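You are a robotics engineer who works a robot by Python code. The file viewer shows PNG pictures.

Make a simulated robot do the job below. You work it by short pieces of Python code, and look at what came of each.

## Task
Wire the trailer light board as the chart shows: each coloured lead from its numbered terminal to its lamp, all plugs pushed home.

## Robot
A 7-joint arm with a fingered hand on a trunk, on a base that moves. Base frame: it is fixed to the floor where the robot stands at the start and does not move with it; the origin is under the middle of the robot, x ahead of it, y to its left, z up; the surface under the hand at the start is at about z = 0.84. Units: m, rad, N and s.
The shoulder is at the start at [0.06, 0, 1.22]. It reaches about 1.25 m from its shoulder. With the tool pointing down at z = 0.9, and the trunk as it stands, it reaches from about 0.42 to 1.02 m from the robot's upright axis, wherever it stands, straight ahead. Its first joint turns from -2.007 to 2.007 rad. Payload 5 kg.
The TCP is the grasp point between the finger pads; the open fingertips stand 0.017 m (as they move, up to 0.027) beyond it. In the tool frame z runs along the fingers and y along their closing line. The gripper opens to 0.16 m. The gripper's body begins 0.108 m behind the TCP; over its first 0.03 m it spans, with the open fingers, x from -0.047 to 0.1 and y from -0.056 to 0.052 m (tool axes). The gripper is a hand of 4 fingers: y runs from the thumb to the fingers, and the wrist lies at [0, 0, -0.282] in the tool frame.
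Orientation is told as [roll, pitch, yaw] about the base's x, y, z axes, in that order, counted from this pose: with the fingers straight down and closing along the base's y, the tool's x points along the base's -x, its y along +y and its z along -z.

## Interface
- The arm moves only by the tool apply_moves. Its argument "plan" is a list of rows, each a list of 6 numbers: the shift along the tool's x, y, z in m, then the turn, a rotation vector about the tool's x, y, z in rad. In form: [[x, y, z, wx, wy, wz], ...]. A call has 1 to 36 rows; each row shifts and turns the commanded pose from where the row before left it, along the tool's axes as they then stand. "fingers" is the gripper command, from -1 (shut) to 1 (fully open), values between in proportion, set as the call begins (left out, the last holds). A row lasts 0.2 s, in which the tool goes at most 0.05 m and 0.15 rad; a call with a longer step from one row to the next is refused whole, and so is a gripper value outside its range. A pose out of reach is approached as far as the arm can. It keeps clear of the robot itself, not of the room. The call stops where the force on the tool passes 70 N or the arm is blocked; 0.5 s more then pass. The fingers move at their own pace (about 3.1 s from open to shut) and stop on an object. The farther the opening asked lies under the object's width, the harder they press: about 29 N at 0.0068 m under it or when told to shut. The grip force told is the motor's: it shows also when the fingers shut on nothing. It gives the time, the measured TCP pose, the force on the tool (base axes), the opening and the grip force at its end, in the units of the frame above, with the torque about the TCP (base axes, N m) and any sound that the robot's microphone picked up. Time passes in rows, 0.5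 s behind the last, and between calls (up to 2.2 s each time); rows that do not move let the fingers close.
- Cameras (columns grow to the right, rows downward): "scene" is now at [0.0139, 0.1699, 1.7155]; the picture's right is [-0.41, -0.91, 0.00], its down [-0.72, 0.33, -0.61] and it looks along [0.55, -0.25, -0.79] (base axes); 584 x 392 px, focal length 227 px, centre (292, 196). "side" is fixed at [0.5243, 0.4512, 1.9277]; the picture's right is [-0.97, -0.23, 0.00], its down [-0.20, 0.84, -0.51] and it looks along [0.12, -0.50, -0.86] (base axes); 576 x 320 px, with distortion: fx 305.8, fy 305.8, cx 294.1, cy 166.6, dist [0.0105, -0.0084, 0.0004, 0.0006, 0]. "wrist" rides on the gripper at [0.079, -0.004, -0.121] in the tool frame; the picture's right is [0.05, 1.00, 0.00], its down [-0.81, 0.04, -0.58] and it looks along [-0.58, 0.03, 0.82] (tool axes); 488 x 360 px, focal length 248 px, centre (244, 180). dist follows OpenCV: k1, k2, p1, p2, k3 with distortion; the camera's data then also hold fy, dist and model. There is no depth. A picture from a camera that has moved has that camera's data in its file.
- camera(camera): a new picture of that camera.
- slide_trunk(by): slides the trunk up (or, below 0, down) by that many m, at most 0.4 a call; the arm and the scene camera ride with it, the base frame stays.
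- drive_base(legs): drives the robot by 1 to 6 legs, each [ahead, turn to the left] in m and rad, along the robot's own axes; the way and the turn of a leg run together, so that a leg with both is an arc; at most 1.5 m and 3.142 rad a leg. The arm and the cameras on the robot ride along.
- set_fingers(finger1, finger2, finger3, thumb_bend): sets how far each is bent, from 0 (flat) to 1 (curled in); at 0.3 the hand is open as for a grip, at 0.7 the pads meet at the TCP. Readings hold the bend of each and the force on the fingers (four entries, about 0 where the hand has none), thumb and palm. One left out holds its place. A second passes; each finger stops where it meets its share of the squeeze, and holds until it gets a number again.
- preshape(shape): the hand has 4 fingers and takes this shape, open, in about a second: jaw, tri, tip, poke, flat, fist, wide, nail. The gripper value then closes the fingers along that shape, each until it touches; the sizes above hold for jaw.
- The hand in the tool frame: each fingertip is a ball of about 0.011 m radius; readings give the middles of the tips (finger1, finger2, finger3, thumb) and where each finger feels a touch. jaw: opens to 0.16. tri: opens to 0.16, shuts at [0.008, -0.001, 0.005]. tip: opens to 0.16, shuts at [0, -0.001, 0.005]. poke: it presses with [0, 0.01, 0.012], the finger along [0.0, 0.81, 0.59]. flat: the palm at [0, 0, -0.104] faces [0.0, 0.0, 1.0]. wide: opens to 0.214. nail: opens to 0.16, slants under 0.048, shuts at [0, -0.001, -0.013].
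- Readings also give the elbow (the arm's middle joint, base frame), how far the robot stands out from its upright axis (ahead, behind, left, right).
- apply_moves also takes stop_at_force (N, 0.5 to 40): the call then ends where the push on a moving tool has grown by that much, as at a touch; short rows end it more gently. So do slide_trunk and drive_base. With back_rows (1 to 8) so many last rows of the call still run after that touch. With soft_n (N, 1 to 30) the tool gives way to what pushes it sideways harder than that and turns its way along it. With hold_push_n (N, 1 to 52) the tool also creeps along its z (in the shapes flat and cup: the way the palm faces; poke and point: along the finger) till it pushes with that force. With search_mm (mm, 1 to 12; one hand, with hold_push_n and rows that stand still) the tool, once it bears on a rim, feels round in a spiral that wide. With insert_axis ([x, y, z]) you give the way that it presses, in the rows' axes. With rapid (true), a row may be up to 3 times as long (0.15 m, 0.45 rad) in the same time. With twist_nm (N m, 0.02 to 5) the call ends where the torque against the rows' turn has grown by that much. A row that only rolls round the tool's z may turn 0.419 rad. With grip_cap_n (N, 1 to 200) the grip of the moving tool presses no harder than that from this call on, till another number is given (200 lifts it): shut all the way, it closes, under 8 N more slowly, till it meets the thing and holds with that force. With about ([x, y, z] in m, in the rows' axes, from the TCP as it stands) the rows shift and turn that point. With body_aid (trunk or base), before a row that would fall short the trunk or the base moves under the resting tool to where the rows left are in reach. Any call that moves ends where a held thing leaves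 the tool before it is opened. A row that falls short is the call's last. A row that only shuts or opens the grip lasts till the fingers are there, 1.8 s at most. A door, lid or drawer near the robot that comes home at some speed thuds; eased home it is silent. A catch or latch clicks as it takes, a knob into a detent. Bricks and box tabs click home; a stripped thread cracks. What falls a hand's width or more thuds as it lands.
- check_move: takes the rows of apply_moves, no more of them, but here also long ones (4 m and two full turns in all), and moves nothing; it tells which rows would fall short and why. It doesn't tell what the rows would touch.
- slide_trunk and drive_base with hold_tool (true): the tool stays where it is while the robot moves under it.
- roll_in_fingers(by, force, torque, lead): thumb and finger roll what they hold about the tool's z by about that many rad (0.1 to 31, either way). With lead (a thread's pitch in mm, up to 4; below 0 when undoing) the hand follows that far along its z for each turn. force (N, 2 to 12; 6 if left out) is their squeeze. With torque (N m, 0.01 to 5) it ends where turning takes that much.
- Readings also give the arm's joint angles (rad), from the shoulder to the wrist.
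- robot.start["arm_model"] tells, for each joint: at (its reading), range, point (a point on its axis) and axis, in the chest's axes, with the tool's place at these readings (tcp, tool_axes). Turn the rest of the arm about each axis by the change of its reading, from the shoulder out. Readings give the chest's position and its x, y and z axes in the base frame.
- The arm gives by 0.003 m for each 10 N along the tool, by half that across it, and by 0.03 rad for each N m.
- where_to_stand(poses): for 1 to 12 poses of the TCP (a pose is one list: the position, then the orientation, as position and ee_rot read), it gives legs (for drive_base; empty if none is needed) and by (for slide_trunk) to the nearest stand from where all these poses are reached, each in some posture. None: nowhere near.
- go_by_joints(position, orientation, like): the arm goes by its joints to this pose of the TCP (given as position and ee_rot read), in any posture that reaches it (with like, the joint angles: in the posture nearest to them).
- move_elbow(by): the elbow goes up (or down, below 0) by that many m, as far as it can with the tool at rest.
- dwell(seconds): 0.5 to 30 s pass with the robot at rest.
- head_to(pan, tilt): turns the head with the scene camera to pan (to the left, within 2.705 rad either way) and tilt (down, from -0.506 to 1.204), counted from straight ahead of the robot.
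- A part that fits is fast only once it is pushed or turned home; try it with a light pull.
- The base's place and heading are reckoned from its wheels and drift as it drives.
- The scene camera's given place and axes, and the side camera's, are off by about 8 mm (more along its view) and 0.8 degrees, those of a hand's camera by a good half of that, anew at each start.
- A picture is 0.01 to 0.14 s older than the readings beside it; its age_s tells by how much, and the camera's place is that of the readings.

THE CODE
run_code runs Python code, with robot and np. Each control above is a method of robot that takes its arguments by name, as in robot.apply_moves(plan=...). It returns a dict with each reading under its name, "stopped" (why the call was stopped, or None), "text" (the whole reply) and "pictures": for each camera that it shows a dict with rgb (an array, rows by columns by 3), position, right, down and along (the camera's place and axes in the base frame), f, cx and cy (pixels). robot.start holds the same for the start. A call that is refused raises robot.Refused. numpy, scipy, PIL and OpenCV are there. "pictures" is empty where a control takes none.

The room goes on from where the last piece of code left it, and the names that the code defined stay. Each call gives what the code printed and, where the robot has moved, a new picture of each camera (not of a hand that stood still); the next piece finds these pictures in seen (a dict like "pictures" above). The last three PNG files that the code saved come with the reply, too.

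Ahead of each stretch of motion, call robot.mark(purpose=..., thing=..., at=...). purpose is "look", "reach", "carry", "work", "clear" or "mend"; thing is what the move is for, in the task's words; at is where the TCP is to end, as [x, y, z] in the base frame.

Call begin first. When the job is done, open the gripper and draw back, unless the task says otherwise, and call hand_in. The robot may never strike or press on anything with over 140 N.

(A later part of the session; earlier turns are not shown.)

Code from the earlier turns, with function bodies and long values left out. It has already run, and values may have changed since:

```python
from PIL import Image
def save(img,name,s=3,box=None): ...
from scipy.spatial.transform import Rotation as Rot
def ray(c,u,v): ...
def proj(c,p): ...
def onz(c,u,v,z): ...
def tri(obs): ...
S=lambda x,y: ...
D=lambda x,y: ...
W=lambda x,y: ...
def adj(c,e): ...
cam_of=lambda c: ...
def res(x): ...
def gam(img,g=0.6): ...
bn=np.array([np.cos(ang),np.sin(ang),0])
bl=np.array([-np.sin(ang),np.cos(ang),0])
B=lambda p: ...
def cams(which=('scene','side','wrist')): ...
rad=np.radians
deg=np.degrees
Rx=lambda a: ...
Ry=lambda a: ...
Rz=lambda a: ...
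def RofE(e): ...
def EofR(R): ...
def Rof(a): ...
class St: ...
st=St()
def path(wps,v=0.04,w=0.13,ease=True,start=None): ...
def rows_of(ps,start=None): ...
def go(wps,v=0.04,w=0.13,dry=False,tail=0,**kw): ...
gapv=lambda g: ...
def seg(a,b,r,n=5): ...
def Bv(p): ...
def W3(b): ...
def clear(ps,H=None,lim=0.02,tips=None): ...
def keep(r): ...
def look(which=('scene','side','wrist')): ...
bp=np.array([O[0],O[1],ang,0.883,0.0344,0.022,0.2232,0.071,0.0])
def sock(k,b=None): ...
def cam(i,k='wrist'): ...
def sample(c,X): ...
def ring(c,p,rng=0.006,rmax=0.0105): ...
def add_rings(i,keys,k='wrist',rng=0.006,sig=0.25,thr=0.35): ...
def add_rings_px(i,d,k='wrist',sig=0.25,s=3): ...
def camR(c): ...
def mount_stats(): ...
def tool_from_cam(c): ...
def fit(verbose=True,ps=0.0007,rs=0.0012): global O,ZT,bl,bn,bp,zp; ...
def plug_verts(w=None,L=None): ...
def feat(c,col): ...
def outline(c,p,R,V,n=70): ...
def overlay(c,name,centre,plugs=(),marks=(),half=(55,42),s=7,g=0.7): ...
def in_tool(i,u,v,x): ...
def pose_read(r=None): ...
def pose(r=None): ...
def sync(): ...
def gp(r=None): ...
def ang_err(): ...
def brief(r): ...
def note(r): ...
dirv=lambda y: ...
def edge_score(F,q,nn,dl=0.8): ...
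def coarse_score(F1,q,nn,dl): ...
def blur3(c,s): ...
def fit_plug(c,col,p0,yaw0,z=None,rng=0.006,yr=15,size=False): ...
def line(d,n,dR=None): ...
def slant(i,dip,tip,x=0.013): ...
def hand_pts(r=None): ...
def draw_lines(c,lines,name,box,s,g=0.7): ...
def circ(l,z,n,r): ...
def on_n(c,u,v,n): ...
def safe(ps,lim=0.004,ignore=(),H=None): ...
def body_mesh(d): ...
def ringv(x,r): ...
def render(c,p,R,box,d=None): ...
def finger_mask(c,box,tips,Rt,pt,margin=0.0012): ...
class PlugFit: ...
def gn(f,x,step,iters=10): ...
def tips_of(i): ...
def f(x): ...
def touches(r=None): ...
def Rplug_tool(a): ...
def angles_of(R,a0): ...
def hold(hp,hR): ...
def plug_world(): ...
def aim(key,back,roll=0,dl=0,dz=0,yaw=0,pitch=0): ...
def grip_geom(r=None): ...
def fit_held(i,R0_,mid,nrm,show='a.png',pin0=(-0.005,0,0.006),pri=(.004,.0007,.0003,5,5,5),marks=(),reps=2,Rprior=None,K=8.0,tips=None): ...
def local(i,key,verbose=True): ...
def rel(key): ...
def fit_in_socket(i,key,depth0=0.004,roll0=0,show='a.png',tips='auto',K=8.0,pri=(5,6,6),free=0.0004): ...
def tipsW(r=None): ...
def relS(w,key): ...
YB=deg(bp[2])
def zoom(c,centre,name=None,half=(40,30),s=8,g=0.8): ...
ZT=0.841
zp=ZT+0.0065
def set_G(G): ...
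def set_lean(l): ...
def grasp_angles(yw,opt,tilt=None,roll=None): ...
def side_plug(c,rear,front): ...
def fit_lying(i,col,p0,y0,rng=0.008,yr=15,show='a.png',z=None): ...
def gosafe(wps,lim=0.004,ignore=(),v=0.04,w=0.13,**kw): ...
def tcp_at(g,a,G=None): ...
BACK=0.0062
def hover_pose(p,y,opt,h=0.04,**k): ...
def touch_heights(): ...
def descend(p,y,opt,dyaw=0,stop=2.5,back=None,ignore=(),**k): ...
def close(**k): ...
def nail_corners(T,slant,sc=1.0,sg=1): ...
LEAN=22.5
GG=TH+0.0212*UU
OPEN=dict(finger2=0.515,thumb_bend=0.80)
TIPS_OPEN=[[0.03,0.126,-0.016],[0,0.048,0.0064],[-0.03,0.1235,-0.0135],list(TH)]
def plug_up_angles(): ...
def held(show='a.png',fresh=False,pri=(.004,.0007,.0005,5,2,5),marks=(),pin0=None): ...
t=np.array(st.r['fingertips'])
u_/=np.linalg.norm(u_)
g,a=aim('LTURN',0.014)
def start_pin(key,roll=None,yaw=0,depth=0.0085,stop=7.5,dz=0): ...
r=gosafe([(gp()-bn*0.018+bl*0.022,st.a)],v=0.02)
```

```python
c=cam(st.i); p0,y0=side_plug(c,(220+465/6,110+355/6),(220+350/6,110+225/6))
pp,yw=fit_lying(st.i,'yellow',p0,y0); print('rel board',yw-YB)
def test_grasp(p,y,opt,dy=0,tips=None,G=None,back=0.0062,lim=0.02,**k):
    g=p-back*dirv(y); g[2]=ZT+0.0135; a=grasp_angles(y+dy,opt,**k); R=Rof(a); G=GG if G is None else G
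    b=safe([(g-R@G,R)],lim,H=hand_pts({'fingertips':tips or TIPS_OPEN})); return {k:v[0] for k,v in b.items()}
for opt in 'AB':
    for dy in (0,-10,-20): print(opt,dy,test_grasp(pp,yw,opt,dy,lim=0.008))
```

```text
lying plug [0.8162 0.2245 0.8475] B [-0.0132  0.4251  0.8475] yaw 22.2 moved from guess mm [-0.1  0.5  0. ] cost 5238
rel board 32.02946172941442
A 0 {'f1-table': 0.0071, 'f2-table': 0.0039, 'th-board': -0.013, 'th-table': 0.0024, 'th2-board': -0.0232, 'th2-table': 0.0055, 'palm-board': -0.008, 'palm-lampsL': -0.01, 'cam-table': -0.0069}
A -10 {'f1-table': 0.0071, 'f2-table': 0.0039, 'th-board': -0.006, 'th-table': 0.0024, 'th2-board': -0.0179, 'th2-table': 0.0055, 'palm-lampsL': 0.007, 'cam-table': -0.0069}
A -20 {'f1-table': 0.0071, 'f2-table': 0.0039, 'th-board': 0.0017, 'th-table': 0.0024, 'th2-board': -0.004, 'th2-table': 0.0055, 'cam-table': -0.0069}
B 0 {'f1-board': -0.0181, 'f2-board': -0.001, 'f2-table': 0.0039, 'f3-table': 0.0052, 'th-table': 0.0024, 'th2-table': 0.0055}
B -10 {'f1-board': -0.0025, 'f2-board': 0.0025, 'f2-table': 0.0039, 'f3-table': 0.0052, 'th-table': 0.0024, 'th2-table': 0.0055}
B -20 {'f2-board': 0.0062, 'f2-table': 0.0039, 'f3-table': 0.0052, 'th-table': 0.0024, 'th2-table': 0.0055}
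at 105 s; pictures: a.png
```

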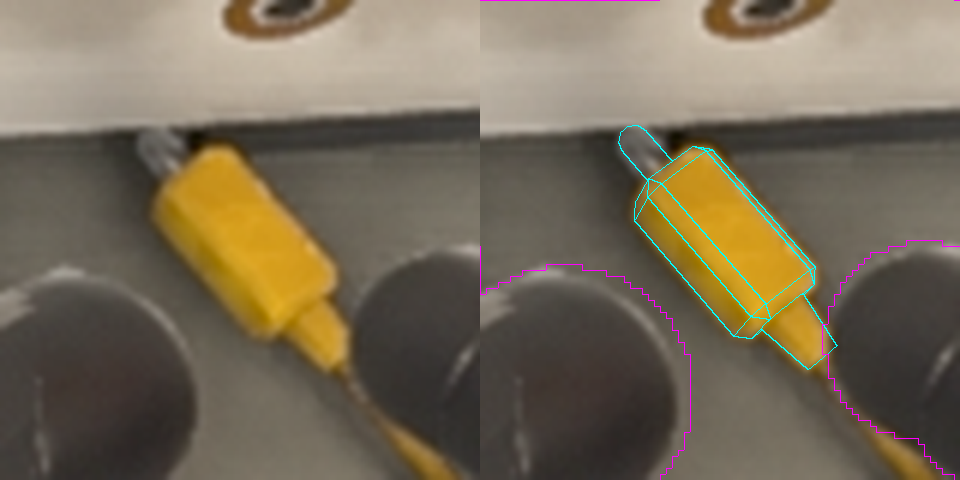

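```python
r=note(robot.set_fingers(finger2=0.49,thumb_bend=0.83)); print(r['bend'],r['fingertips'])
save(gam(st.Q['wrist']['rgb'],.75),'a.png',5,(110,140,350,250))
```

```text
[54] t 105.5 stop None | G [0.7862 0.2496 0.9027] B [-0.0471  0.4447  0.9027] angerr [-0.07  0.08  0.02] read-cam [-1.4  1.  -0.5] F [-0.2, 0.1, -0.3] M [0.0, 0.01, -0.01] gap 0.1037 gf 0.0 ff [0.1, 0.1, 0.1, 0.0, 0.0, 0.1]
    q [-1.295, 1.271, -0.953, 1.831, 0.457, 0.003, 2.407] elb [0.2265, 0.4568, 1.3495]
    ['mean force: [-0.2, 0.21, 0.1]']
[0.0, 0.49, 0.03, 0.82] [[0.03, 0.126, -0.016], [0.0001, 0.0526, 0.0061], [-0.0302, 0.1233, -0.0132], [0.0, 0.0117, -0.013]]
at 106 s; pictures: scene, wrist, side, a.png
```

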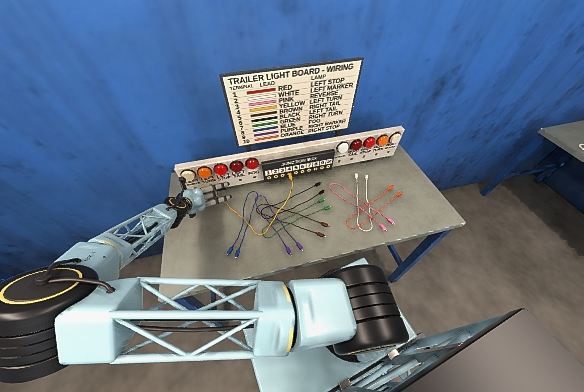

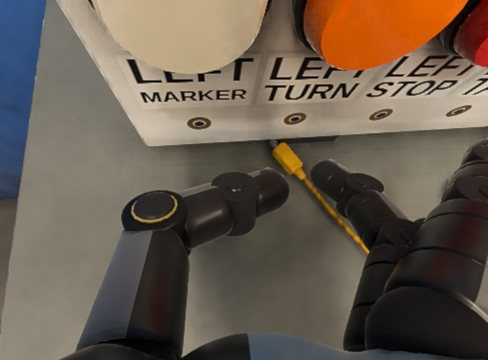

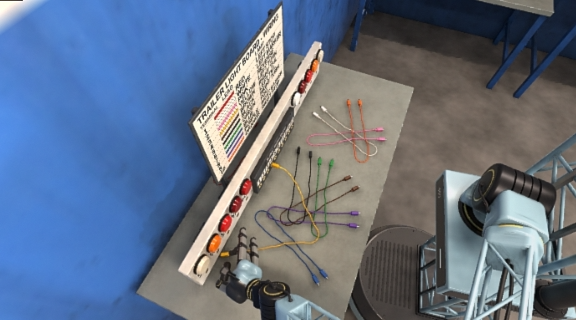

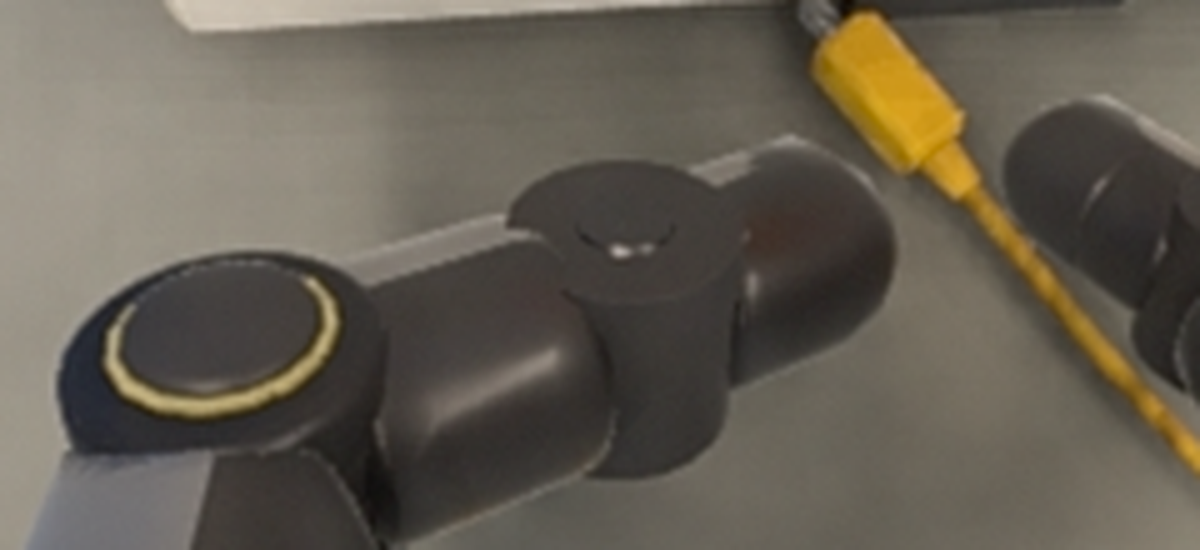

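```python
print('dip',in_tool(st.i,110+627/5,140+228/5,.013),'mcp',in_tool(st.i,110+222/5,140+335/5,.016))
OPEN=dict(finger2=0.50,thumb_bend=0.815)
r=note(robot.set_fingers(**OPEN)); print(r['bend'],r['fingertips'])
save(gam(st.Q['wrist']['rgb'],.75),'a.png',5,(110,140,350,250))
```

```text
dip [ 0.013  -0.0084 -0.0268] mcp [ 0.016  -0.0432 -0.049 ]
[55] t 106.4 stop None | G [0.7862 0.2496 0.9027] B [-0.0471  0.4447  0.9027] angerr [-0.07  0.07  0.02] read-cam [-1.4  1.  -0.5] F [-0.2, 0.5, 0.4] M [0.02, 0.02, 0.02] gap 0.1064 gf 0.1 ff [0.1, 0.2, 0.0, 0.0, 0.1, 0.0]
    q [-1.295, 1.271, -0.953, 1.831, 0.457, 0.003, 2.407] elb [0.2265, 0.4568, 1.3495]
    ['mean force: [0.12, -0.15, 0.18]']
[0.0, 0.5, 0.03, 0.81] [[0.03, 0.126, -0.016], [-0.0004, 0.0507, 0.0065], [-0.0302, 0.1233, -0.0132], [-0.0007, 0.0093, -0.0103]]
at 106 s; pictures: scene, wrist, side, a.png
```

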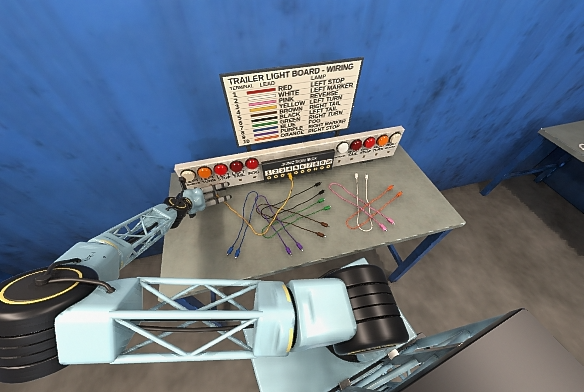

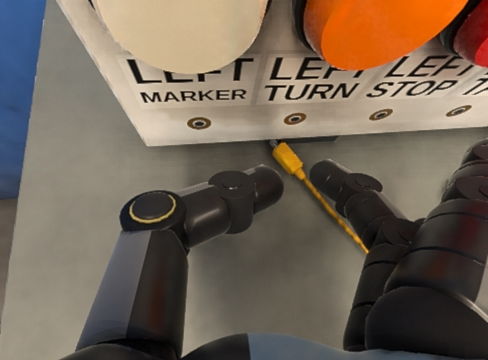

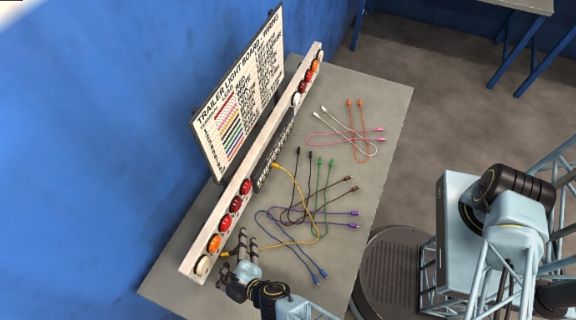

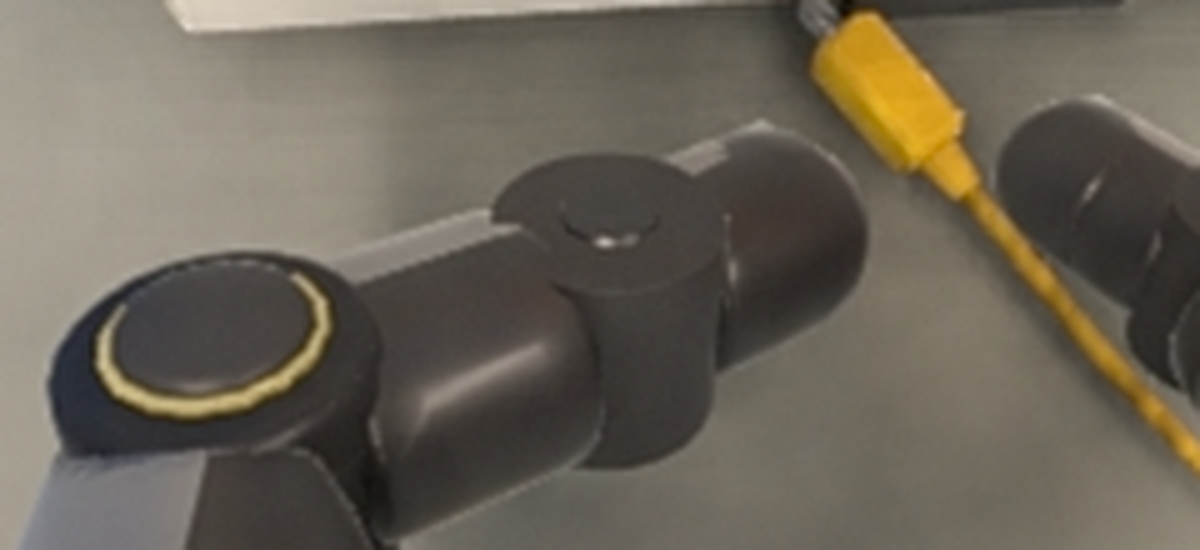

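```python
TH=np.array([0,0.0093,-0.0103]); LEAN=29; TILT=52; ROLL=-3
UU=np.array([0,np.cos(rad(LEAN)),np.sin(rad(LEAN))]); GG=TH+0.0215*UU
TIPS_OPEN=[[0.03,0.126,-0.016],[0,0.0507,0.0064],[-0.03,0.1235,-0.0135],list(TH)]
def hand_pts(r=None):
    t=np.array((r or st.r)['fingertips']); H={}
    for i,n in enumerate(['f1','f2','f3']):
        x=t[i][0]; base=np.array([x,0.04,-0.105])
        if t[i][1]>0.075: H[n]=seg(t[i],base,0.011,10)
        else:
            dip=t[i]+[0,.015,-.02]; pip=np.array([x,0.047+0.4*t[i][1],-.052]); H[n]=seg(t[i],dip,.0105,4)+seg(dip,pip,.011)+seg(pip,base,.012)
    if t[3][1]>0.004: dip=t[3]+[0,-.0195,-.0155]; mcp=np.array([0,-0.044,-0.048])
    else: dip=t[3]+[0,-.012,-.022]; mcp=np.array([0,-0.047+0.4*min(t[3][1],0),-.048])
    H['th']=seg(t[3],dip,0.012,4); H['th2']=seg(dip,mcp,0.0135)+seg(mcp,[0,-.04,-.11],0.016)
    H['palm']=[np.r_[x,y,z,0.025] for x in(-.025,.025) for y in(-.032,.03) for z in(-.125,-.15)]
    H['cam']=[np.r_[0.089,-0.004,-0.131,0.019],np.r_[0.06,-0.004,-0.135,0.01]]
    H['wrist']=seg([0,0,-.17],[0,0,-.22],0.04,3)+[np.r_[0,0,-.282,0.07]]
    return {k:np.array(v) for k,v in H.items()}
for dy in (0,-8,-14,-20): print(dy,test_grasp(pp,yw,'B',dy,back=0.007,lim=0.01))
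def descend(p,y,opt,dyaw=0,stop=3.5,back=None,ignore=(),lim=0.002,**k):
    g=p-(back or BACK)*dirv(y); a=grasp_angles(y+dyaw,opt,**k)
    wps=[(np.r_[g[:2],ZT+0.030],a)] if gp()[2]>ZT+0.034 else []
    ps=path(wps+[(np.r_[g[:2],ZT+0.0175],a)],0.012,0.06,ease=False); n=len(ps)
    ps+=[(ps[-1][0]-[0,0,0.0012*j],ps[-1][1]) for j in range(1,13)]
    bad=safe(ps[:n+4],lim,ignore=('th-table','f2-table')+tuple(ignore))
    if bad: print('NOT MOVED',bad); raise SystemExit
    r=robot.apply_moves(plan=rows_of(ps),stop_at_force=stop); st.a=np.array(a); note(r)
    print('   tip heights',(tipsW()[:,2]-ZT).round(4),'touch z',touch_heights()); return r
```

```text
0 {'f1-board': -0.0093, 'f2-board': 0.0004, 'f2-table': 0.0052, 'th-table': 0.0026, 'th2-table': 0.0049}
-8 {'f1-board': 0.0027, 'f2-board': 0.0035, 'f2-table': 0.0052, 'th-table': 0.0026, 'th2-table': 0.0049}
-14 {'f2-board': 0.0058, 'f2-table': 0.0052, 'th-table': 0.0026, 'th2-table': 0.0049}
-20 {'f2-board': 0.0082, 'f2-table': 0.0052, 'th-table': 0.0026, 'th2-table': 0.0049}
at 106 s; pictures: none, as the robot has not moved
```

```python
set_G(GG); set_lean(LEAN)
robot.mark(purpose="mend",thing="yellow lead's second plug",at=tcp_at(pp+[0,0,.006],grasp_angles(yw-11,'B')))
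g,a=hover_pose(pp,yw,'B',h=0.018); a[0]-=11
r=gosafe([(g,a)],v=0.02,w=0.1,lim=0.002)
pp,yw=fit_lying(st.i,'yellow',pp,yw,rng=0.002,yr=0,show=None)
r=descend(pp,yw,'B',dyaw=-11,back=0.0065)
im0=overlay(cam(st.i),None,gp(),[(pp,Rz(rad(yw)))],[gp()],half=(40,40),s=6)
Image.fromarray(im0).save('a.png')
if r['stopped']:
    r=close()
    im1=overlay(cam(st.i),None,gp(),[(pp,Rz(rad(yw)))],[gp()],half=(40,40),s=6)
    Image.fromarray(np.hstack([im0,im1])).save('a.png')
```

```text
[56] t 107.9 stop None | G [0.8084 0.222  0.8736] B [-0.0205  0.4213  0.8736] angerr [ 0.14 -0.14  0.11] read-cam [-0.6  0.6  0.2] F [0.2, 1.1, 0.2] M [-0.02, 0.02, -0.01] gap 0.1064 gf 0.1 ff [0.0, 0.1, 0.0, 0.0, 0.0, 0.1]
    q [-1.267, 1.384, -0.965, 1.801, 0.401, -0.061, 2.328] elb [0.2437, 0.4629, 1.2925]
lying plug [0.8166 0.2249 0.8475] B [-0.0129  0.4256  0.8475] yaw 22.1 moved from guess mm [0.4 0.4 0. ] cost 3851
[57] t 110.6 stop stopped in row 10: the force on the tool changed by as much as was asked; the commanded pose now lies on the row's line, as far along as the tool got | G [0.8091 0.2231 0.8553] B [-0.02    0.4224  0.8553] angerr [-0.08 -0.11  0.13] read-cam [-0.8  1.7  0. ] F [-2.6, -1.0, 8.4] M [-0.1, 0.04, -0.04] gap 0.1077 gf 4.2 ff [0.0, 0.1, 0.0, 0.0, 8.2, 0.1]
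    q [-1.265, 1.422, -0.962, 1.777, 0.426, -0.058, 2.332] elb [0.2403, 0.4636, 1.2734]
    ['touch: [-, -, -, [-0.0064, 0.0109, 0.0084]]', "stopped in row 10: the force on the tool changed by as much as was asked; the commanded pose now lies on the row's line, as far along as the tool got"]
   tip heights [0.0718 0.0161 0.0221 0.0126] touch z [None, None, None, 0.8413]
[58] t 111.9 stop None | G [0.8093 0.2237 0.8551] B [-0.0199  0.4231  0.8551] angerr [-0.04 -0.1   0.13] read-cam [-1.   0.4 -0.1] F [-2.5, -0.6, 7.4] M [-0.12, 0.04, -0.04] gap 0.1078 gf 14.6 ff [0.0, 10.4, 0.0, 0.0, 18.5, 0.0]
    q [-1.267, 1.422, -0.962, 1.777, 0.426, -0.058, 2.332] elb [0.2403, 0.4636, 1.2734]
    ['mean force: [-0.78, -0.84, 6.69]', 'touch: [-, [-0.0016, 0.0302, 0.0017], -, [-0.0027, 0.0137, 0.003]]']
   tips [-0.0002, 0.037, 0.0047] [0.0003, 0.0083, -0.0053] heights [0.0716 0.0137 0.0219 0.0124] touch z [None, 0.8535, None, 0.8478]
at 112 s; pictures: scene, wrist, side, a.png
```

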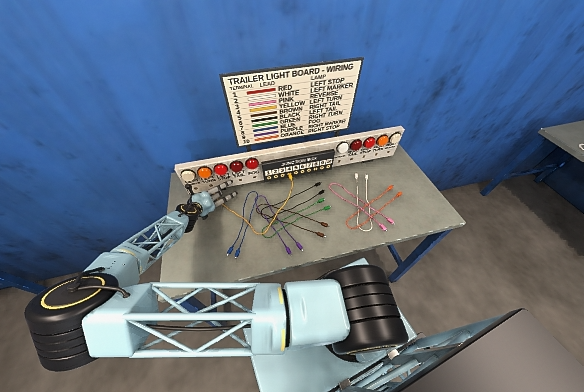

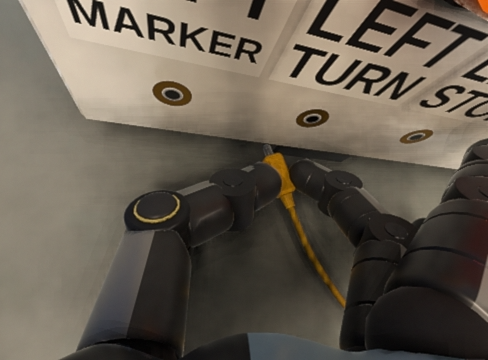

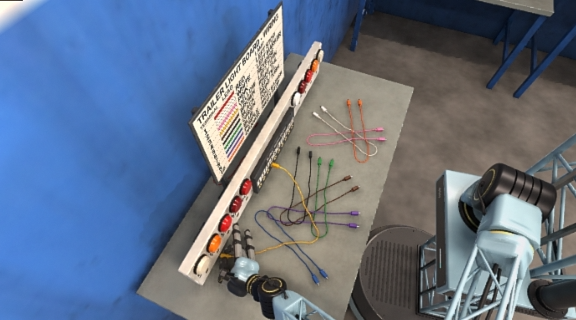

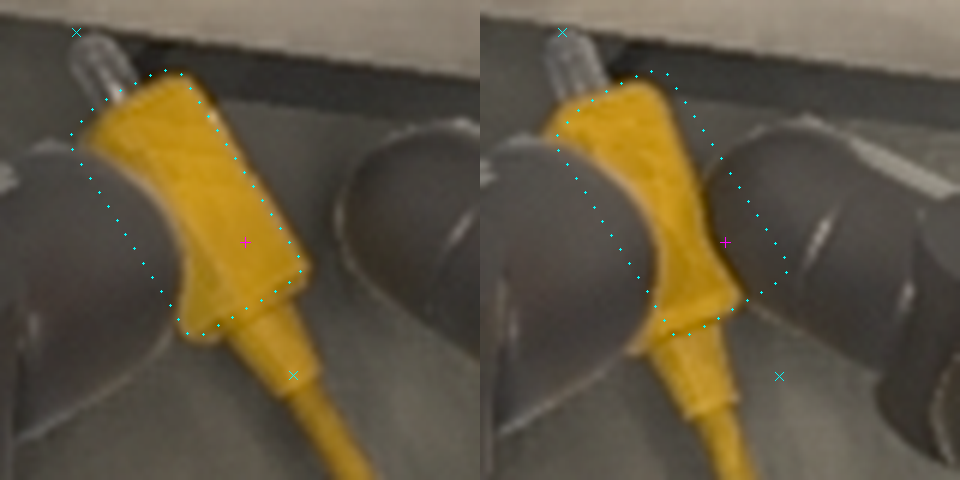

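```python
st.r=robot.set_fingers(finger2=0.535); print(st.r['fingertips'],touches())
G0=st.G.copy(); set_G([0,0.0083,-0.0053]); a=st.a.copy(); a[2]=-7.5
r=go([(gp(),a)]); set_G(G0); print('   tip heights',(tipsW()[:,2]-ZT).round(4),'touch z',touch_heights())
r=close()
overlay(cam(st.i),'a.png',gp(),[],[gp()],half=(40,40),s=6);
```

```text
[[0.03, 0.126, -0.016], [0.0003, 0.0455, 0.0051], [-0.0302, 0.1233, -0.0132], [-0.0002, 0.0088, -0.0097]] [None, None, None, [-0.0083, 0.01, 0.0036]]
[59] t 113.6 stop None | G [0.8101 0.2427 0.8518] B [-0.0224  0.442   0.8518] angerr [-0.51  0.05 -0.1 ] read-cam [-0.8  0.9 -0.7] F [0.2, -0.5, 4.3] M [-0.24, 0.0, 0.01] gap 0.1064 gf 2.4 ff [0.1, 4.3, 0.0, 0.0, 0.0, 0.1]
    q [-1.211, 1.353, -0.897, 1.792, 0.408, -0.106, 2.32] elb [0.2643, 0.4504, 1.3092]
    ['touch: [-, [-0.0062, 0.0455, 0.0188], -, -]']
   tip heights [0.063  0.0124 0.0138 0.0134] touch z [None, 0.8397, None, None]
[60] t 114.5 stop None | G [0.811  0.222  0.8539] B [-0.018   0.4217  0.8539] angerr [-0.8   0.1  -0.07] read-cam [-2.   1.1 -1.3] F [-0.5, -2.2, 6.7] M [-0.28, -0.03, -0.02] gap 0.107 gf 5.1 ff [0.0, 8.4, 0.1, 0.0, 2.5, 0.1]
    q [-1.213, 1.353, -0.901, 1.792, 0.407, -0.103, 2.32] elb [0.2643, 0.4504, 1.3092]
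    ['mean force: [-0.88, -1.16, 6.56]', 'touch: [-, [-0.0051, 0.0352, 0.0133], -, [-0.0002, 0.0172, -0.0016]]']
   tips [0.0002, 0.0382, 0.0062] [0.0003, 0.0077, -0.0096] heights [0.0651 0.0115 0.0159 0.015 ] touch z [None, 0.8435, None, 0.8527]
crop 252 139 x 6
at 115 s; pictures: scene, wrist, side, a.png
```

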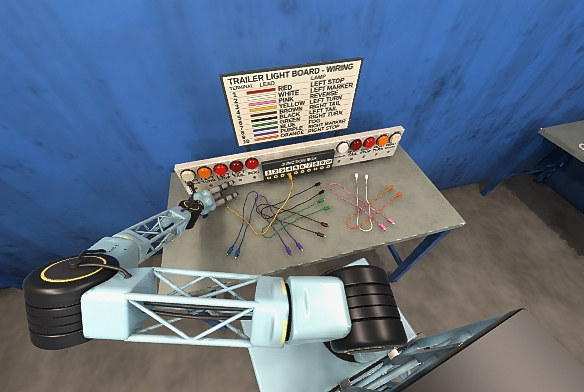

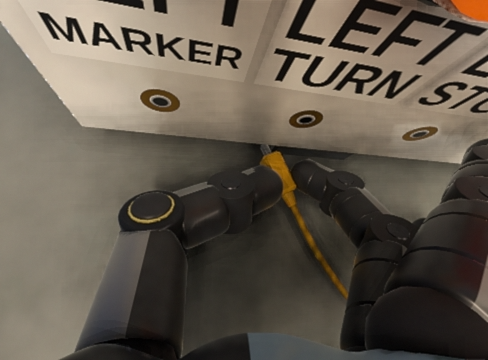

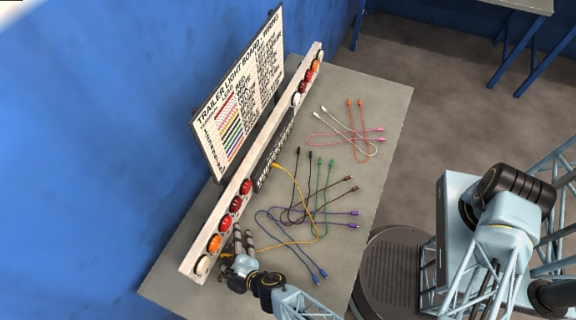

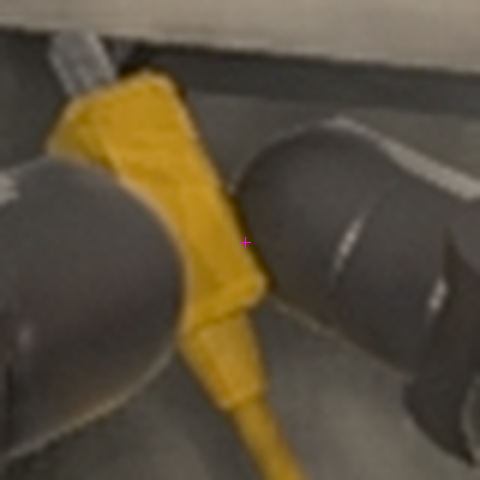

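```python
g=W3([-0.075,0.415,gp()[2]+0.003]); a=st.a.copy(); a[0]=YB-180-8; a[2]=-5
robot.mark(purpose="mend",thing="yellow lead's second plug",at=tcp_at(g,a))
r=gosafe([(gp()+[0,0,0.003]-bn*0.004,st.a),(g,a)],v=0.015,w=0.07,ignore=('th-table','f2-table','f3-table','th2-table'),lim=0.001)
print(r['fingertips'],(tipsW()[:,2]-ZT).round(4))
st.hR=Rplug_tool(st.a); plug_up_angles()
overlay(cam(st.i),'a.png',gp(),[],[gp()],half=(40,40),s=6);
```

```text
[61] t 117.0 stop None | G [0.752  0.2268 0.8534] B [-0.0769  0.4164  0.8534] angerr [ 0.67 -0.   -0.12] read-cam [0.5 1.4 1.1] F [-0.1, -0.5, 1.0] M [-0.03, -0.01, 0.01] gap 0.1077 gf 6.2 ff [0.0, 6.3, 0.0, 0.0, 6.3, 0.1]
    q [-1.365, 1.6, -1.173, 1.588, 0.581, 0.597, 2.658] elb [0.2013, 0.4808, 1.1956]
    ['touch: [-, [-0.001, 0.0285, 0.0029], -, [-0.0006, 0.0147, -0.0012]]']
[[0.03, 0.126, -0.016], [0.0003, 0.0354, 0.0059], [-0.0302, 0.1233, -0.0132], [0.0001, 0.0079, -0.0086]] [0.0661 0.0108 0.0168 0.0133]
   contact slant (down, forward) finger, thumb: [(np.float64(6.0), np.float64(-2.0)), (np.float64(20.0), np.float64(13.0))]
crop 252 139 x 6
at 117 s; pictures: scene, wrist, side, a.png
```

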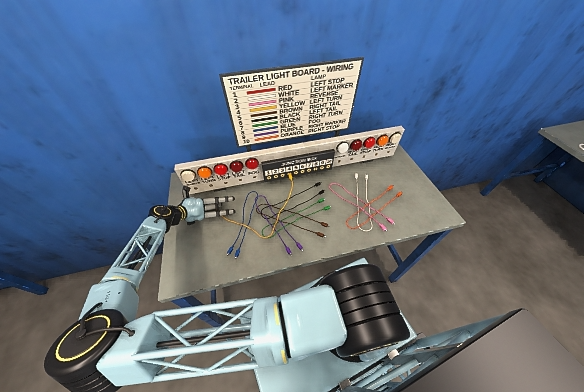

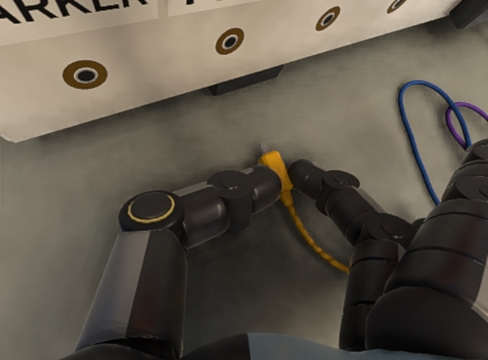

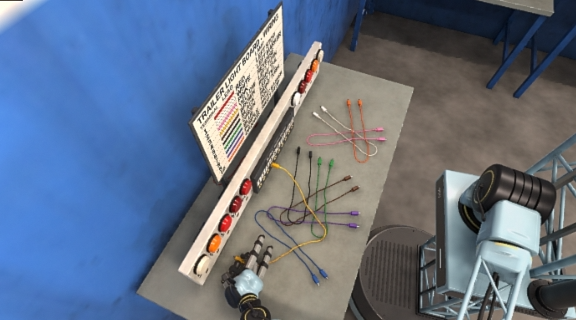

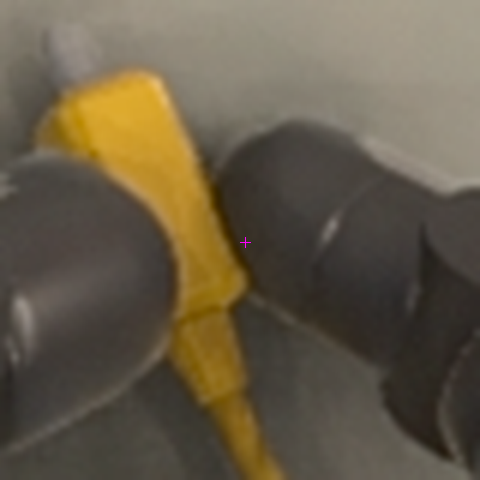

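```python
pguess=gp()+0.006*dirv(YB); pguess[2]=zp
st.r=robot.set_fingers(finger2=0.49)
r=go([(gp()+[0,0,0.032],st.a)],v=0.016)
GN=np.array([0,-0.0015,-0.0127]); set_G(GN); set_lean(5)
g=pguess-0.006*dirv(YB); g[2]=ZT+0.045; a=np.array([YB-180,-34,2,5])
r=go([(g,a)],v=0.02,w=0.09,fingers=gapv(0.024),tail=4); print(r['bend'],r['fingertips'])
pp,yw=fit_lying(st.i,'yellow',pguess,YB,rng=0.012,yr=30); print(yw-YB)
```

```text
[62] t 118.7 stop None | G [0.7533 0.2248 0.8858] B [-0.0753  0.4146  0.8858] angerr [ 0.41  0.15 -0.18] read-cam [-1.3  0.9 -0.3] F [-0.4, 0.1, 0.3] M [-0.02, 0.02, -0.02] gap 0.1076 gf 0.0 ff [0.0, 0.0, 0.0, 0.0, 0.1, 0.0]
    q [-1.37, 1.56, -1.194, 1.609, 0.562, 0.611, 2.627] elb [0.2033, 0.4799, 1.2162]
[63] t 121.4 stop None | G [0.7514 0.2283 0.8852] B [-0.0777  0.4178  0.8852] angerr [-0.68 -0.17 -0.11] read-cam [-0.5  0.3  1.6] F [0.0, -0.1, 0.1] M [-0.04, 0.0, 0.0] gap 0.0247 gf 0.0 ff [0.0, 0.0, 0.1, 0.0, 0.0, 0.1]
    q [-0.99, 1.004, -0.658, 1.901, 0.442, 0.03, 2.005] elb [0.3259, 0.3519, 1.4665]
    ['mean force: [-0.17, 0.04, 0.08]']
[0.02, 0.7, 0.01, 0.54] [[0.0293, 0.1242, -0.0152], [-0.0002, 0.0223, -0.0124], [-0.0295, 0.1249, -0.014], [-0.0001, -0.0254, -0.0139]]
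lying plug [0.7646 0.2255 0.8475] B [-0.0643  0.4172  0.8475] yaw 10.0 moved from guess mm [ 6.7 -0.4  0. ] cost 5034
19.794633164276725
at 121 s; pictures: scene, wrist, side, a.png
```

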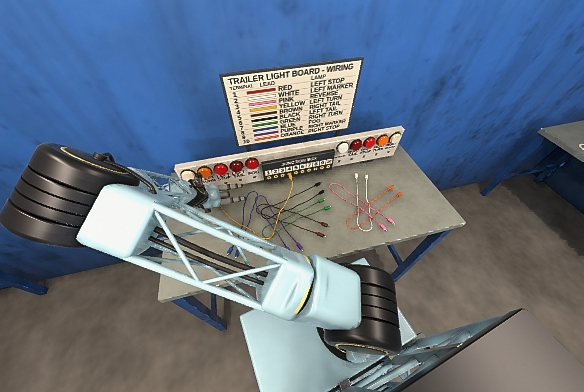

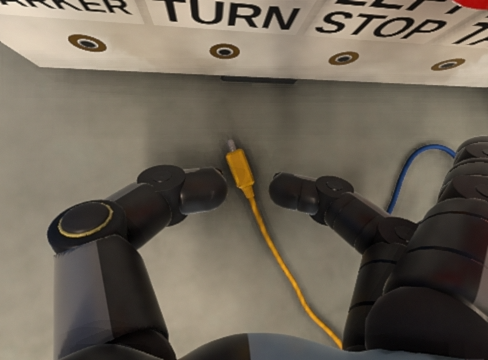

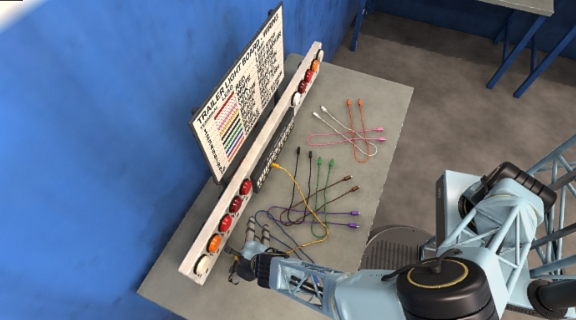

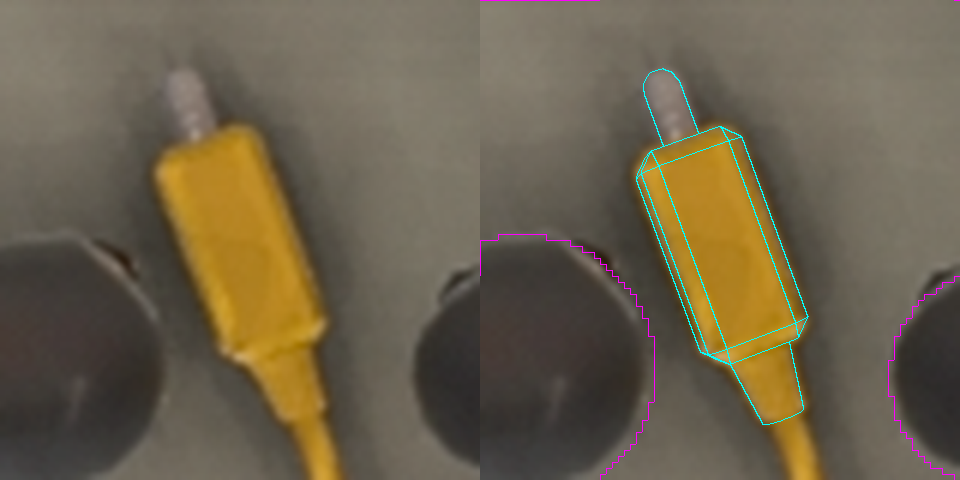

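```python
_hp_old=hand_pts
def hand_pts(r=None):
    H=_hp_old(r); t=np.array((r or st.r)['fingertips'])
    if t[1][2]<-0.005 and t[3][1]<-0.008:   # nail posture
        dip=t[1]+[0,.0237,-.008]; H['f2']=seg(t[1],dip,.0105,4)+seg(dip,[0,.064,-.055],.011)+seg([0,.064,-.055],[0,.04,-.105],.012)
        dip=t[3]+[0,-.025,-.006]; mcp=np.array([0,-.068,-.057]); H['th']=seg(t[3],dip,.012,4); H['th2']=seg(dip,mcp,.0135)+seg(mcp,[0,-.04,-.11],.016)
    return H
LEAN=3; TILT=36; ROLL=5.5; GG=np.array([0,-0.0012,-0.013]); set_G(GG); set_lean(LEAN)
r=descend(pp,yw,'B',dyaw=-7,back=0.0065,ignore=('f3-table',),stop=3)
im0=overlay(cam(st.i),None,gp(),[(pp,Rz(rad(yw)))],[gp()],half=(40,40),s=6)
r=note(robot.apply_moves(plan=[[0.]*6]*3,fingers=gapv(0.006))); print(r['bend'],r['fingertips'],(tipsW()[:,2]-ZT).round(4),touch_heights())
im1=overlay(cam(st.i),None,gp(),[(pp,Rz(rad(yw)))],[gp()],half=(40,40),s=6)
Image.fromarray(np.hstack([im0,im1])).save('a.png')
```

```text
Traceback (most recent call last):
  File "code76", line 10, in <module>
    r=descend(pp,yw,'B',dyaw=-7,back=0.0065,ignore=('f3-table',),stop=3)
  File "code71", line 25, in descend
    bad=safe(ps[:n+4],lim,ignore=('th-table','f2-table')+tuple(ignore))
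  File "code37", line 10, in safe
    b=Bv(p+h[:,:3]@R.T)
           ~^^^^^^
TypeError: list indices must be integers or slices, not tuple
at 121 s; pictures: none, as the robot has not moved
```

```python
_hp_mid=hand_pts
def hand_pts(r=None): return {k:np.array(v) for k,v in _hp_mid(r).items()}
r=descend(pp,yw,'B',dyaw=-7,back=0.0065,ignore=('f3-table',),stop=3)
im0=overlay(cam(st.i),None,gp(),[(pp,Rz(rad(yw)))],[gp()],half=(40,40),s=6)
r=note(robot.apply_moves(plan=[[0.]*6]*3,fingers=gapv(0.006))); print(r['bend'],r['fingertips'],(tipsW()[:,2]-ZT).round(4),touch_heights())
im1=overlay(cam(st.i),None,gp(),[(pp,Rz(rad(yw)))],[gp()],half=(40,40),s=6)
Image.fromarray(np.hstack([im0,im1])).save('a.png')
```

```text
NOT MOVED {'th2-table': (-0.0021, 9)}
Traceback (most recent call last):
  File "code77", line 4, in <module>
    r=descend(pp,yw,'B',dyaw=-7,back=0.0065,ignore=('f3-table',),stop=3)
  File "code71", line 26, in descend
    if bad: print('NOT MOVED',bad); raise SystemExit
                                    ^^^^^^^^^^^^^^^^
SystemExit
at 121 s; pictures: none, as the robot has not moved
```

```python
TILT=34; ROLL=4.5
r=descend(pp,yw,'B',dyaw=-8,back=0.0065,ignore=('f3-table','th2-table'),stop=3)
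im0=overlay(cam(st.i),None,gp(),[(pp,Rz(rad(yw)))],[gp()],half=(40,40),s=6)
r=note(robot.apply_moves(plan=[[0.]*6]*3,fingers=gapv(0.006))); print(r['bend'],r['fingertips'],(tipsW()[:,2]-ZT).round(4),touch_heights())
im1=overlay(cam(st.i),None,gp(),[(pp,Rz(rad(yw)))],[gp()],half=(40,40),s=6)
Image.fromarray(np.hstack([im0,im1])).save('a.png')
```

```text
[64] t 124.8 stop stopped in row 12: the force on the tool changed by as much as was asked; the commanded pose now lies on the row's line, as far along as the tool got | G [0.7585 0.2252 0.8558] B [-0.0703  0.4159  0.8558] angerr [0.73 0.02 0.06] read-cam [-1.8  0.5 -0.3] F [-0.4, 0.3, 1.2] M [0.06, -0.02, 0.01] gap 0.0244 gf 0.1 ff [0.1, 0.0, 0.0, 0.1, 1.7, 0.0]
    q [-0.773, 0.962, -0.435, 1.929, 0.274, -0.169, 1.848] elb [0.3804, 0.2884, 1.4784]
    ['touch: [-, -, -, [-0.0077, -0.0257, -0.0033]]', "stopped in row 12: the force on the tool changed by as much as was asked; the commanded pose now lies on the row's line, as far along as the tool got"]
   tip heights [0.0467 0.0167 0.0129 0.0131] touch z [None, None, None, 0.8408]
[65] t 126.7 stop None | G [0.7584 0.2231 0.8565] B [-0.0699  0.4138  0.8565] angerr [-0.14  0.2   0.03] read-cam [ 1.   1.6 -0.1] F [-0.2, -1.1, 3.8] M [-0.4, 0.09, 0.02] gap 0.0076 gf 9.6 ff [0.0, 8.8, 3.4, 0.0, 9.2, 0.0]
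    q [-0.794, 0.967, -0.456, 1.923, 0.283, -0.152, 1.847] elb [0.378, 0.2963, 1.4766]
    ['mean force: [-0.39, -0.19, 1.57]', 'touch: [-, [-0.0019, 0.0042, -0.0106], [-0.0354, 0.1126, 0.0009], [-0.0007, -0.0085, -0.0111]]']
[0.21, 0.74, 0.11, 0.58] [[0.0301, 0.1016, 0.0016], [0.0001, 0.0133, -0.0131], [-0.0299, 0.1135, -0.0058], [-0.0003, -0.0182, -0.0144]] [0.0329 0.0174 0.0072 0.0143] [None, 0.8541, 0.8395, 0.8536]
at 127 s; pictures: scene, wrist, side, a.png
```

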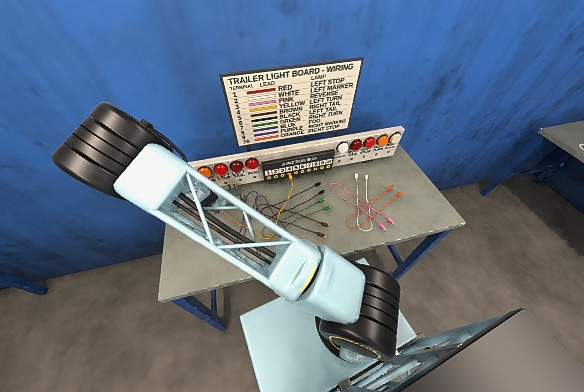

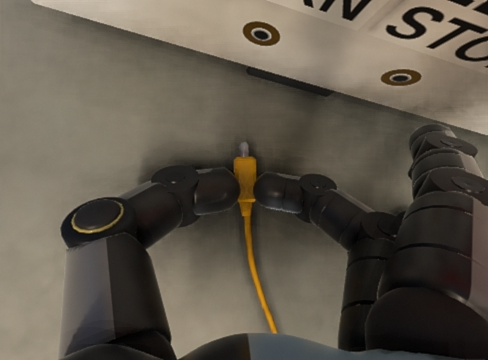

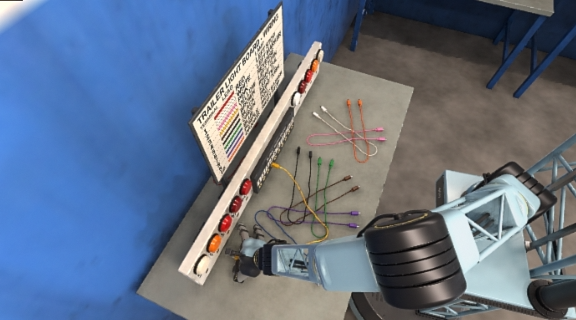

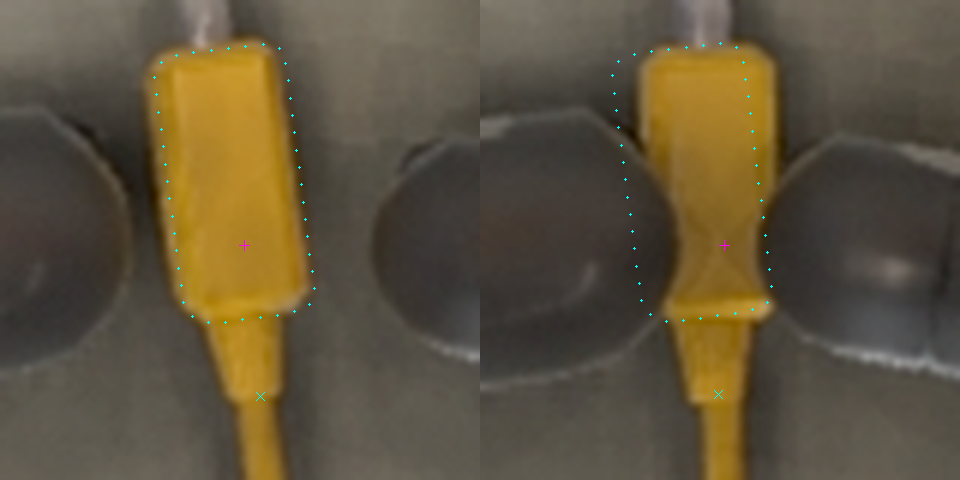

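```python
r=note(robot.set_fingers(finger1=0.0,finger3=0.0)); print(r['bend'],r['fingertips'])
ims=[overlay(cam(st.i),None,gp(),[],[gp()],half=(80,40),s=4)]
a=st.a.copy(); a[0]=YB-180
r=go([(gp()+[0,0,0.016],a)],v=0.005,w=0.03); print(r['bend'],r['fingertips'])
ims.append(overlay(cam(st.i),None,gp(),[],[gp()],half=(80,40),s=4))
st.hR=Rplug_tool(st.a); plug_up_angles()
Image.fromarray(np.vstack(ims)).save('a.png')
```

```text
[66] t 127.7 stop None | G [0.7588 0.2238 0.8551] B [-0.0697  0.4146  0.8551] angerr [0.38 0.18 0.01] read-cam [-1.3  1.9  1.5] F [0.3, 0.9, 0.5] M [0.0, 0.0, 0.02] gap 0.1313 gf 8.7 ff [0.1, 8.6, 0.1, 0.0, 9.0, 0.0]
    q [-0.782, 0.963, -0.442, 1.927, 0.279, -0.162, 1.848] elb [0.3785, 0.2917, 1.4771]
    ['mean force: [-0.21, -0.01, 1.54]', 'touch: [-, [-0.0018, 0.0051, -0.0099], -, [-0.0007, -0.008, -0.0097]]']
[0.0, 0.73, 0.0, 0.58] [[0.0299, 0.1258, -0.016], [0.0, 0.0131, -0.0117], [-0.0296, 0.126, -0.0164], [-0.0005, -0.0167, -0.0139]]
[67] t 129.9 stop None | G [0.7585 0.2232 0.8692] B [-0.0699  0.414   0.8692] angerr [-0.21 -0.12  0.47] read-cam [-1.3  2.   1.8] F [0.1, -0.4, -0.1] M [0.02, 0.02, -0.01] gap 0.1314 gf 8.7 ff [0.0, 8.3, 0.0, 0.0, 8.5, 0.0]
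    q [-0.953, 1.019, -0.625, 1.885, 0.456, 0.003, 1.951] elb [0.3376, 0.3488, 1.4562]
    ['touch: [-, [-0.0015, 0.0052, -0.0102], -, [-0.0005, -0.0084, -0.0102]]']
[0.0, 0.73, 0.01, 0.58] [[0.0299, 0.1258, -0.016], [0.0, 0.0131, -0.0117], [-0.0293, 0.1252, -0.0145], [-0.0005, -0.0167, -0.0139]]
   contact slant (down, forward) finger, thumb: [(np.float64(22.0), np.float64(-1.0)), (np.float64(13.0), np.float64(12.0))]
at 130 s; pictures: scene, wrist, side, a.png
```

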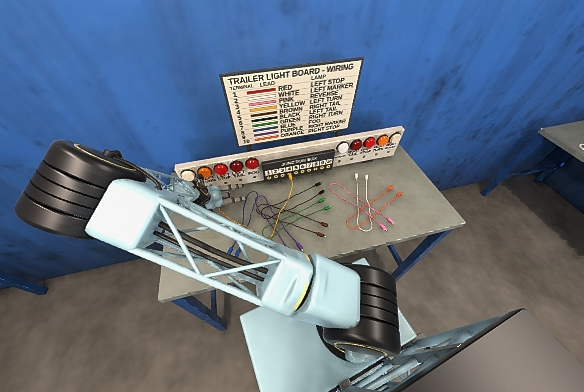

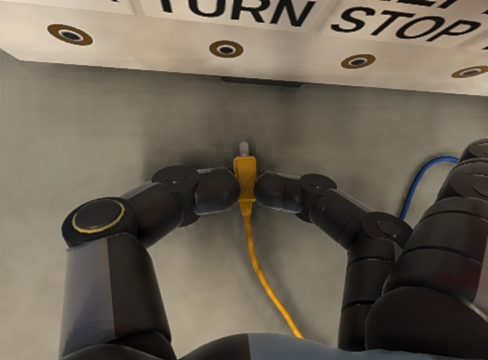

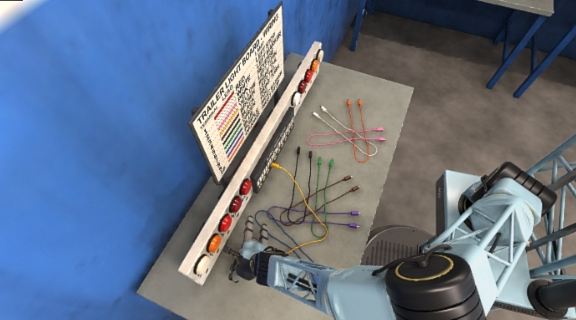

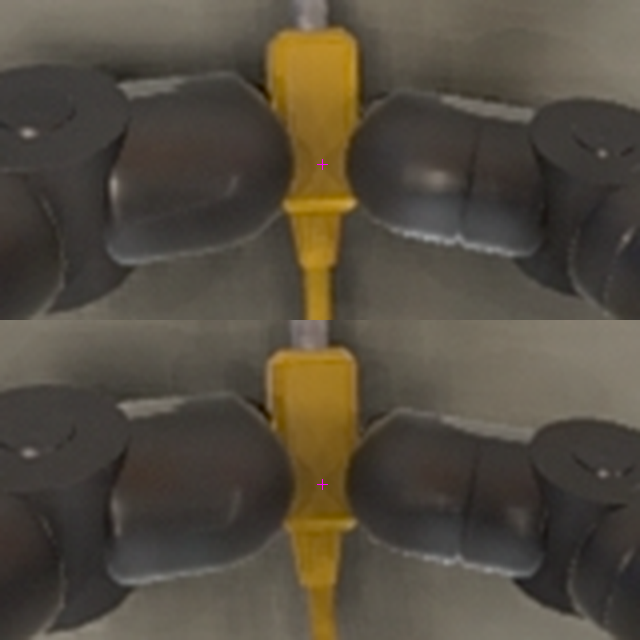

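```python
st.pin0=np.array([-0.007,0,0.006])
held(show=None,pin0=np.array([-0.007,0,0.006]),pri=(.004,.0007,.0004,5,1.5,5)); st.soff=np.zeros(3); rel('LTURN')
g,a=aim('LTURN',0.010,roll=0,yaw=-4); print(a)
for dep in (0.0035,0.007):
    R=Rof(a); print(dep,safe([(g+bn*(0.010+dep)-R@st.G,R)],0.012))
robot.mark(purpose="carry",thing="yellow lead's second plug to the left turn lamp",at=tcp_at(sock('LTURN'),a))
r=gosafe([(g,a)],v=0.015,w=0.08); print(r['fingertips'])
local(st.i,'LTURN'); held(marks=[sock('LTURN')+st.soff],pin0=st.pin0,pri=(.004,.0007,.0004,5,1.5,5)); rel('LTURN')
```

```text
held fit: pinch in plug mm [-5.6  0.1  5.7] rot deg [ 0.6 -1.   0.1] cost 11231 pinch line [-0.   -1.    0.01]
   contact slant (down, forward) finger, thumb: [(np.float64(22.0), np.float64(1.0)), (np.float64(13.0), np.float64(9.0))]
pin tip from LTURN: n -40.2 l -15.0 z -33.2 mm; roll,pitch,yaw [-0.2 -1.2  3.2]
[-196.5127  -32.9659    4.5302    3.    ]
0.0035 {'f1-board': (0.0097, 0), 'f1-lampsL': (0.0011, 0), 'th2-board': (0.0107, 0), 'cam-board': (0.0057, 0), 'cam-lampsL': (0.006, 0)}
0.007 {'f1-board': (0.0062, 0), 'f1-lampsL': (-0.002, 0), 'th-board': (0.0087, 0), 'th2-board': (0.0072, 0), 'palm-lampsL': (0.01, 0), 'cam-board': (0.004, 0), 'cam-lampsL': (0.006, 0)}
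NOT MOVED {'cam-lampsL': (0.0031, 3)}
Traceback (most recent call last):
  File "code80", line 8, in <module>
    r=gosafe([(g,a)],v=0.015,w=0.08); print(r['fingertips'])
  File "code60", line 22, in gosafe
    if bad: print('NOT MOVED',bad); raise SystemExit
                                    ^^^^^^^^^^^^^^^^
SystemExit
at 130 s; pictures: none, as the robot has not moved
```

```python
import inspect,time
g,a=aim('LTURN',0.010,roll=0,yaw=-4)
print(g,a,st.a,gp())
cur=gp(); mid=cur*0.6+g*0.4; mid[2]=g[2]-0.004
am=st.a*0.2+a*0.8
ps=path([(mid,am),(g,a)],0.02,0.08)
print(safe(ps,0.006))
```

```text
[0.8203 0.2293 0.8944] [-196.5127  -32.9659    4.5302    3.    ] [-189.8309  -34.        4.5       3.    ] [0.788  0.2197 0.8611]
{}
at 130 s; pictures: none, as the robot has not moved
```

```python
robot.mark(purpose="carry",thing="yellow lead's second plug",at=tcp_at(g,a))
r=gosafe([(mid,am),(g,a)],v=0.02,w=0.08,tail=1)
local(st.i,'LTURN'); held(); rel('LTURN')
```

```text
[68] t 131.3 stop None | G [0.8214 0.231  0.8962] B [-0.0092  0.4324  0.8962] angerr [ 0.12 -0.16 -0.18] read-cam [-0.3  0.2 -0.5] F [-0.6, -0.8, 0.1] M [0.01, 0.0, -0.01] gap 0.1314 gf 8.1 ff [0.1, 8.2, 0.0, 0.0, 8.3, 0.1]
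    q [-1.019, 1.068, -0.766, 1.751, 0.517, 0.237, 2.04] elb [0.3255, 0.3676, 1.438]
    ['touch: [-, [-0.0023, 0.0049, -0.0094], -, [0.0006, -0.0077, -0.0096]]']
rings [] socket offset n,l,z mm [ 0.  0. -0.]
held fit: pinch in plug mm [-5.2 -0.3  5.1] rot deg [2.  0.9 0.8] cost 15745 pinch line [-0.01 -1.    0.03]
   contact slant (down, forward) finger, thumb: [(np.float64(29.0), np.float64(0.0)), (np.float64(10.0), np.float64(15.0))]
pin tip from LTURN: n -9.2 l 2.0 z 1.5 mm; roll,pitch,yaw [ 0.7  0.8 -4.1]
at 131 s; pictures: scene, wrist, side, a.png
```

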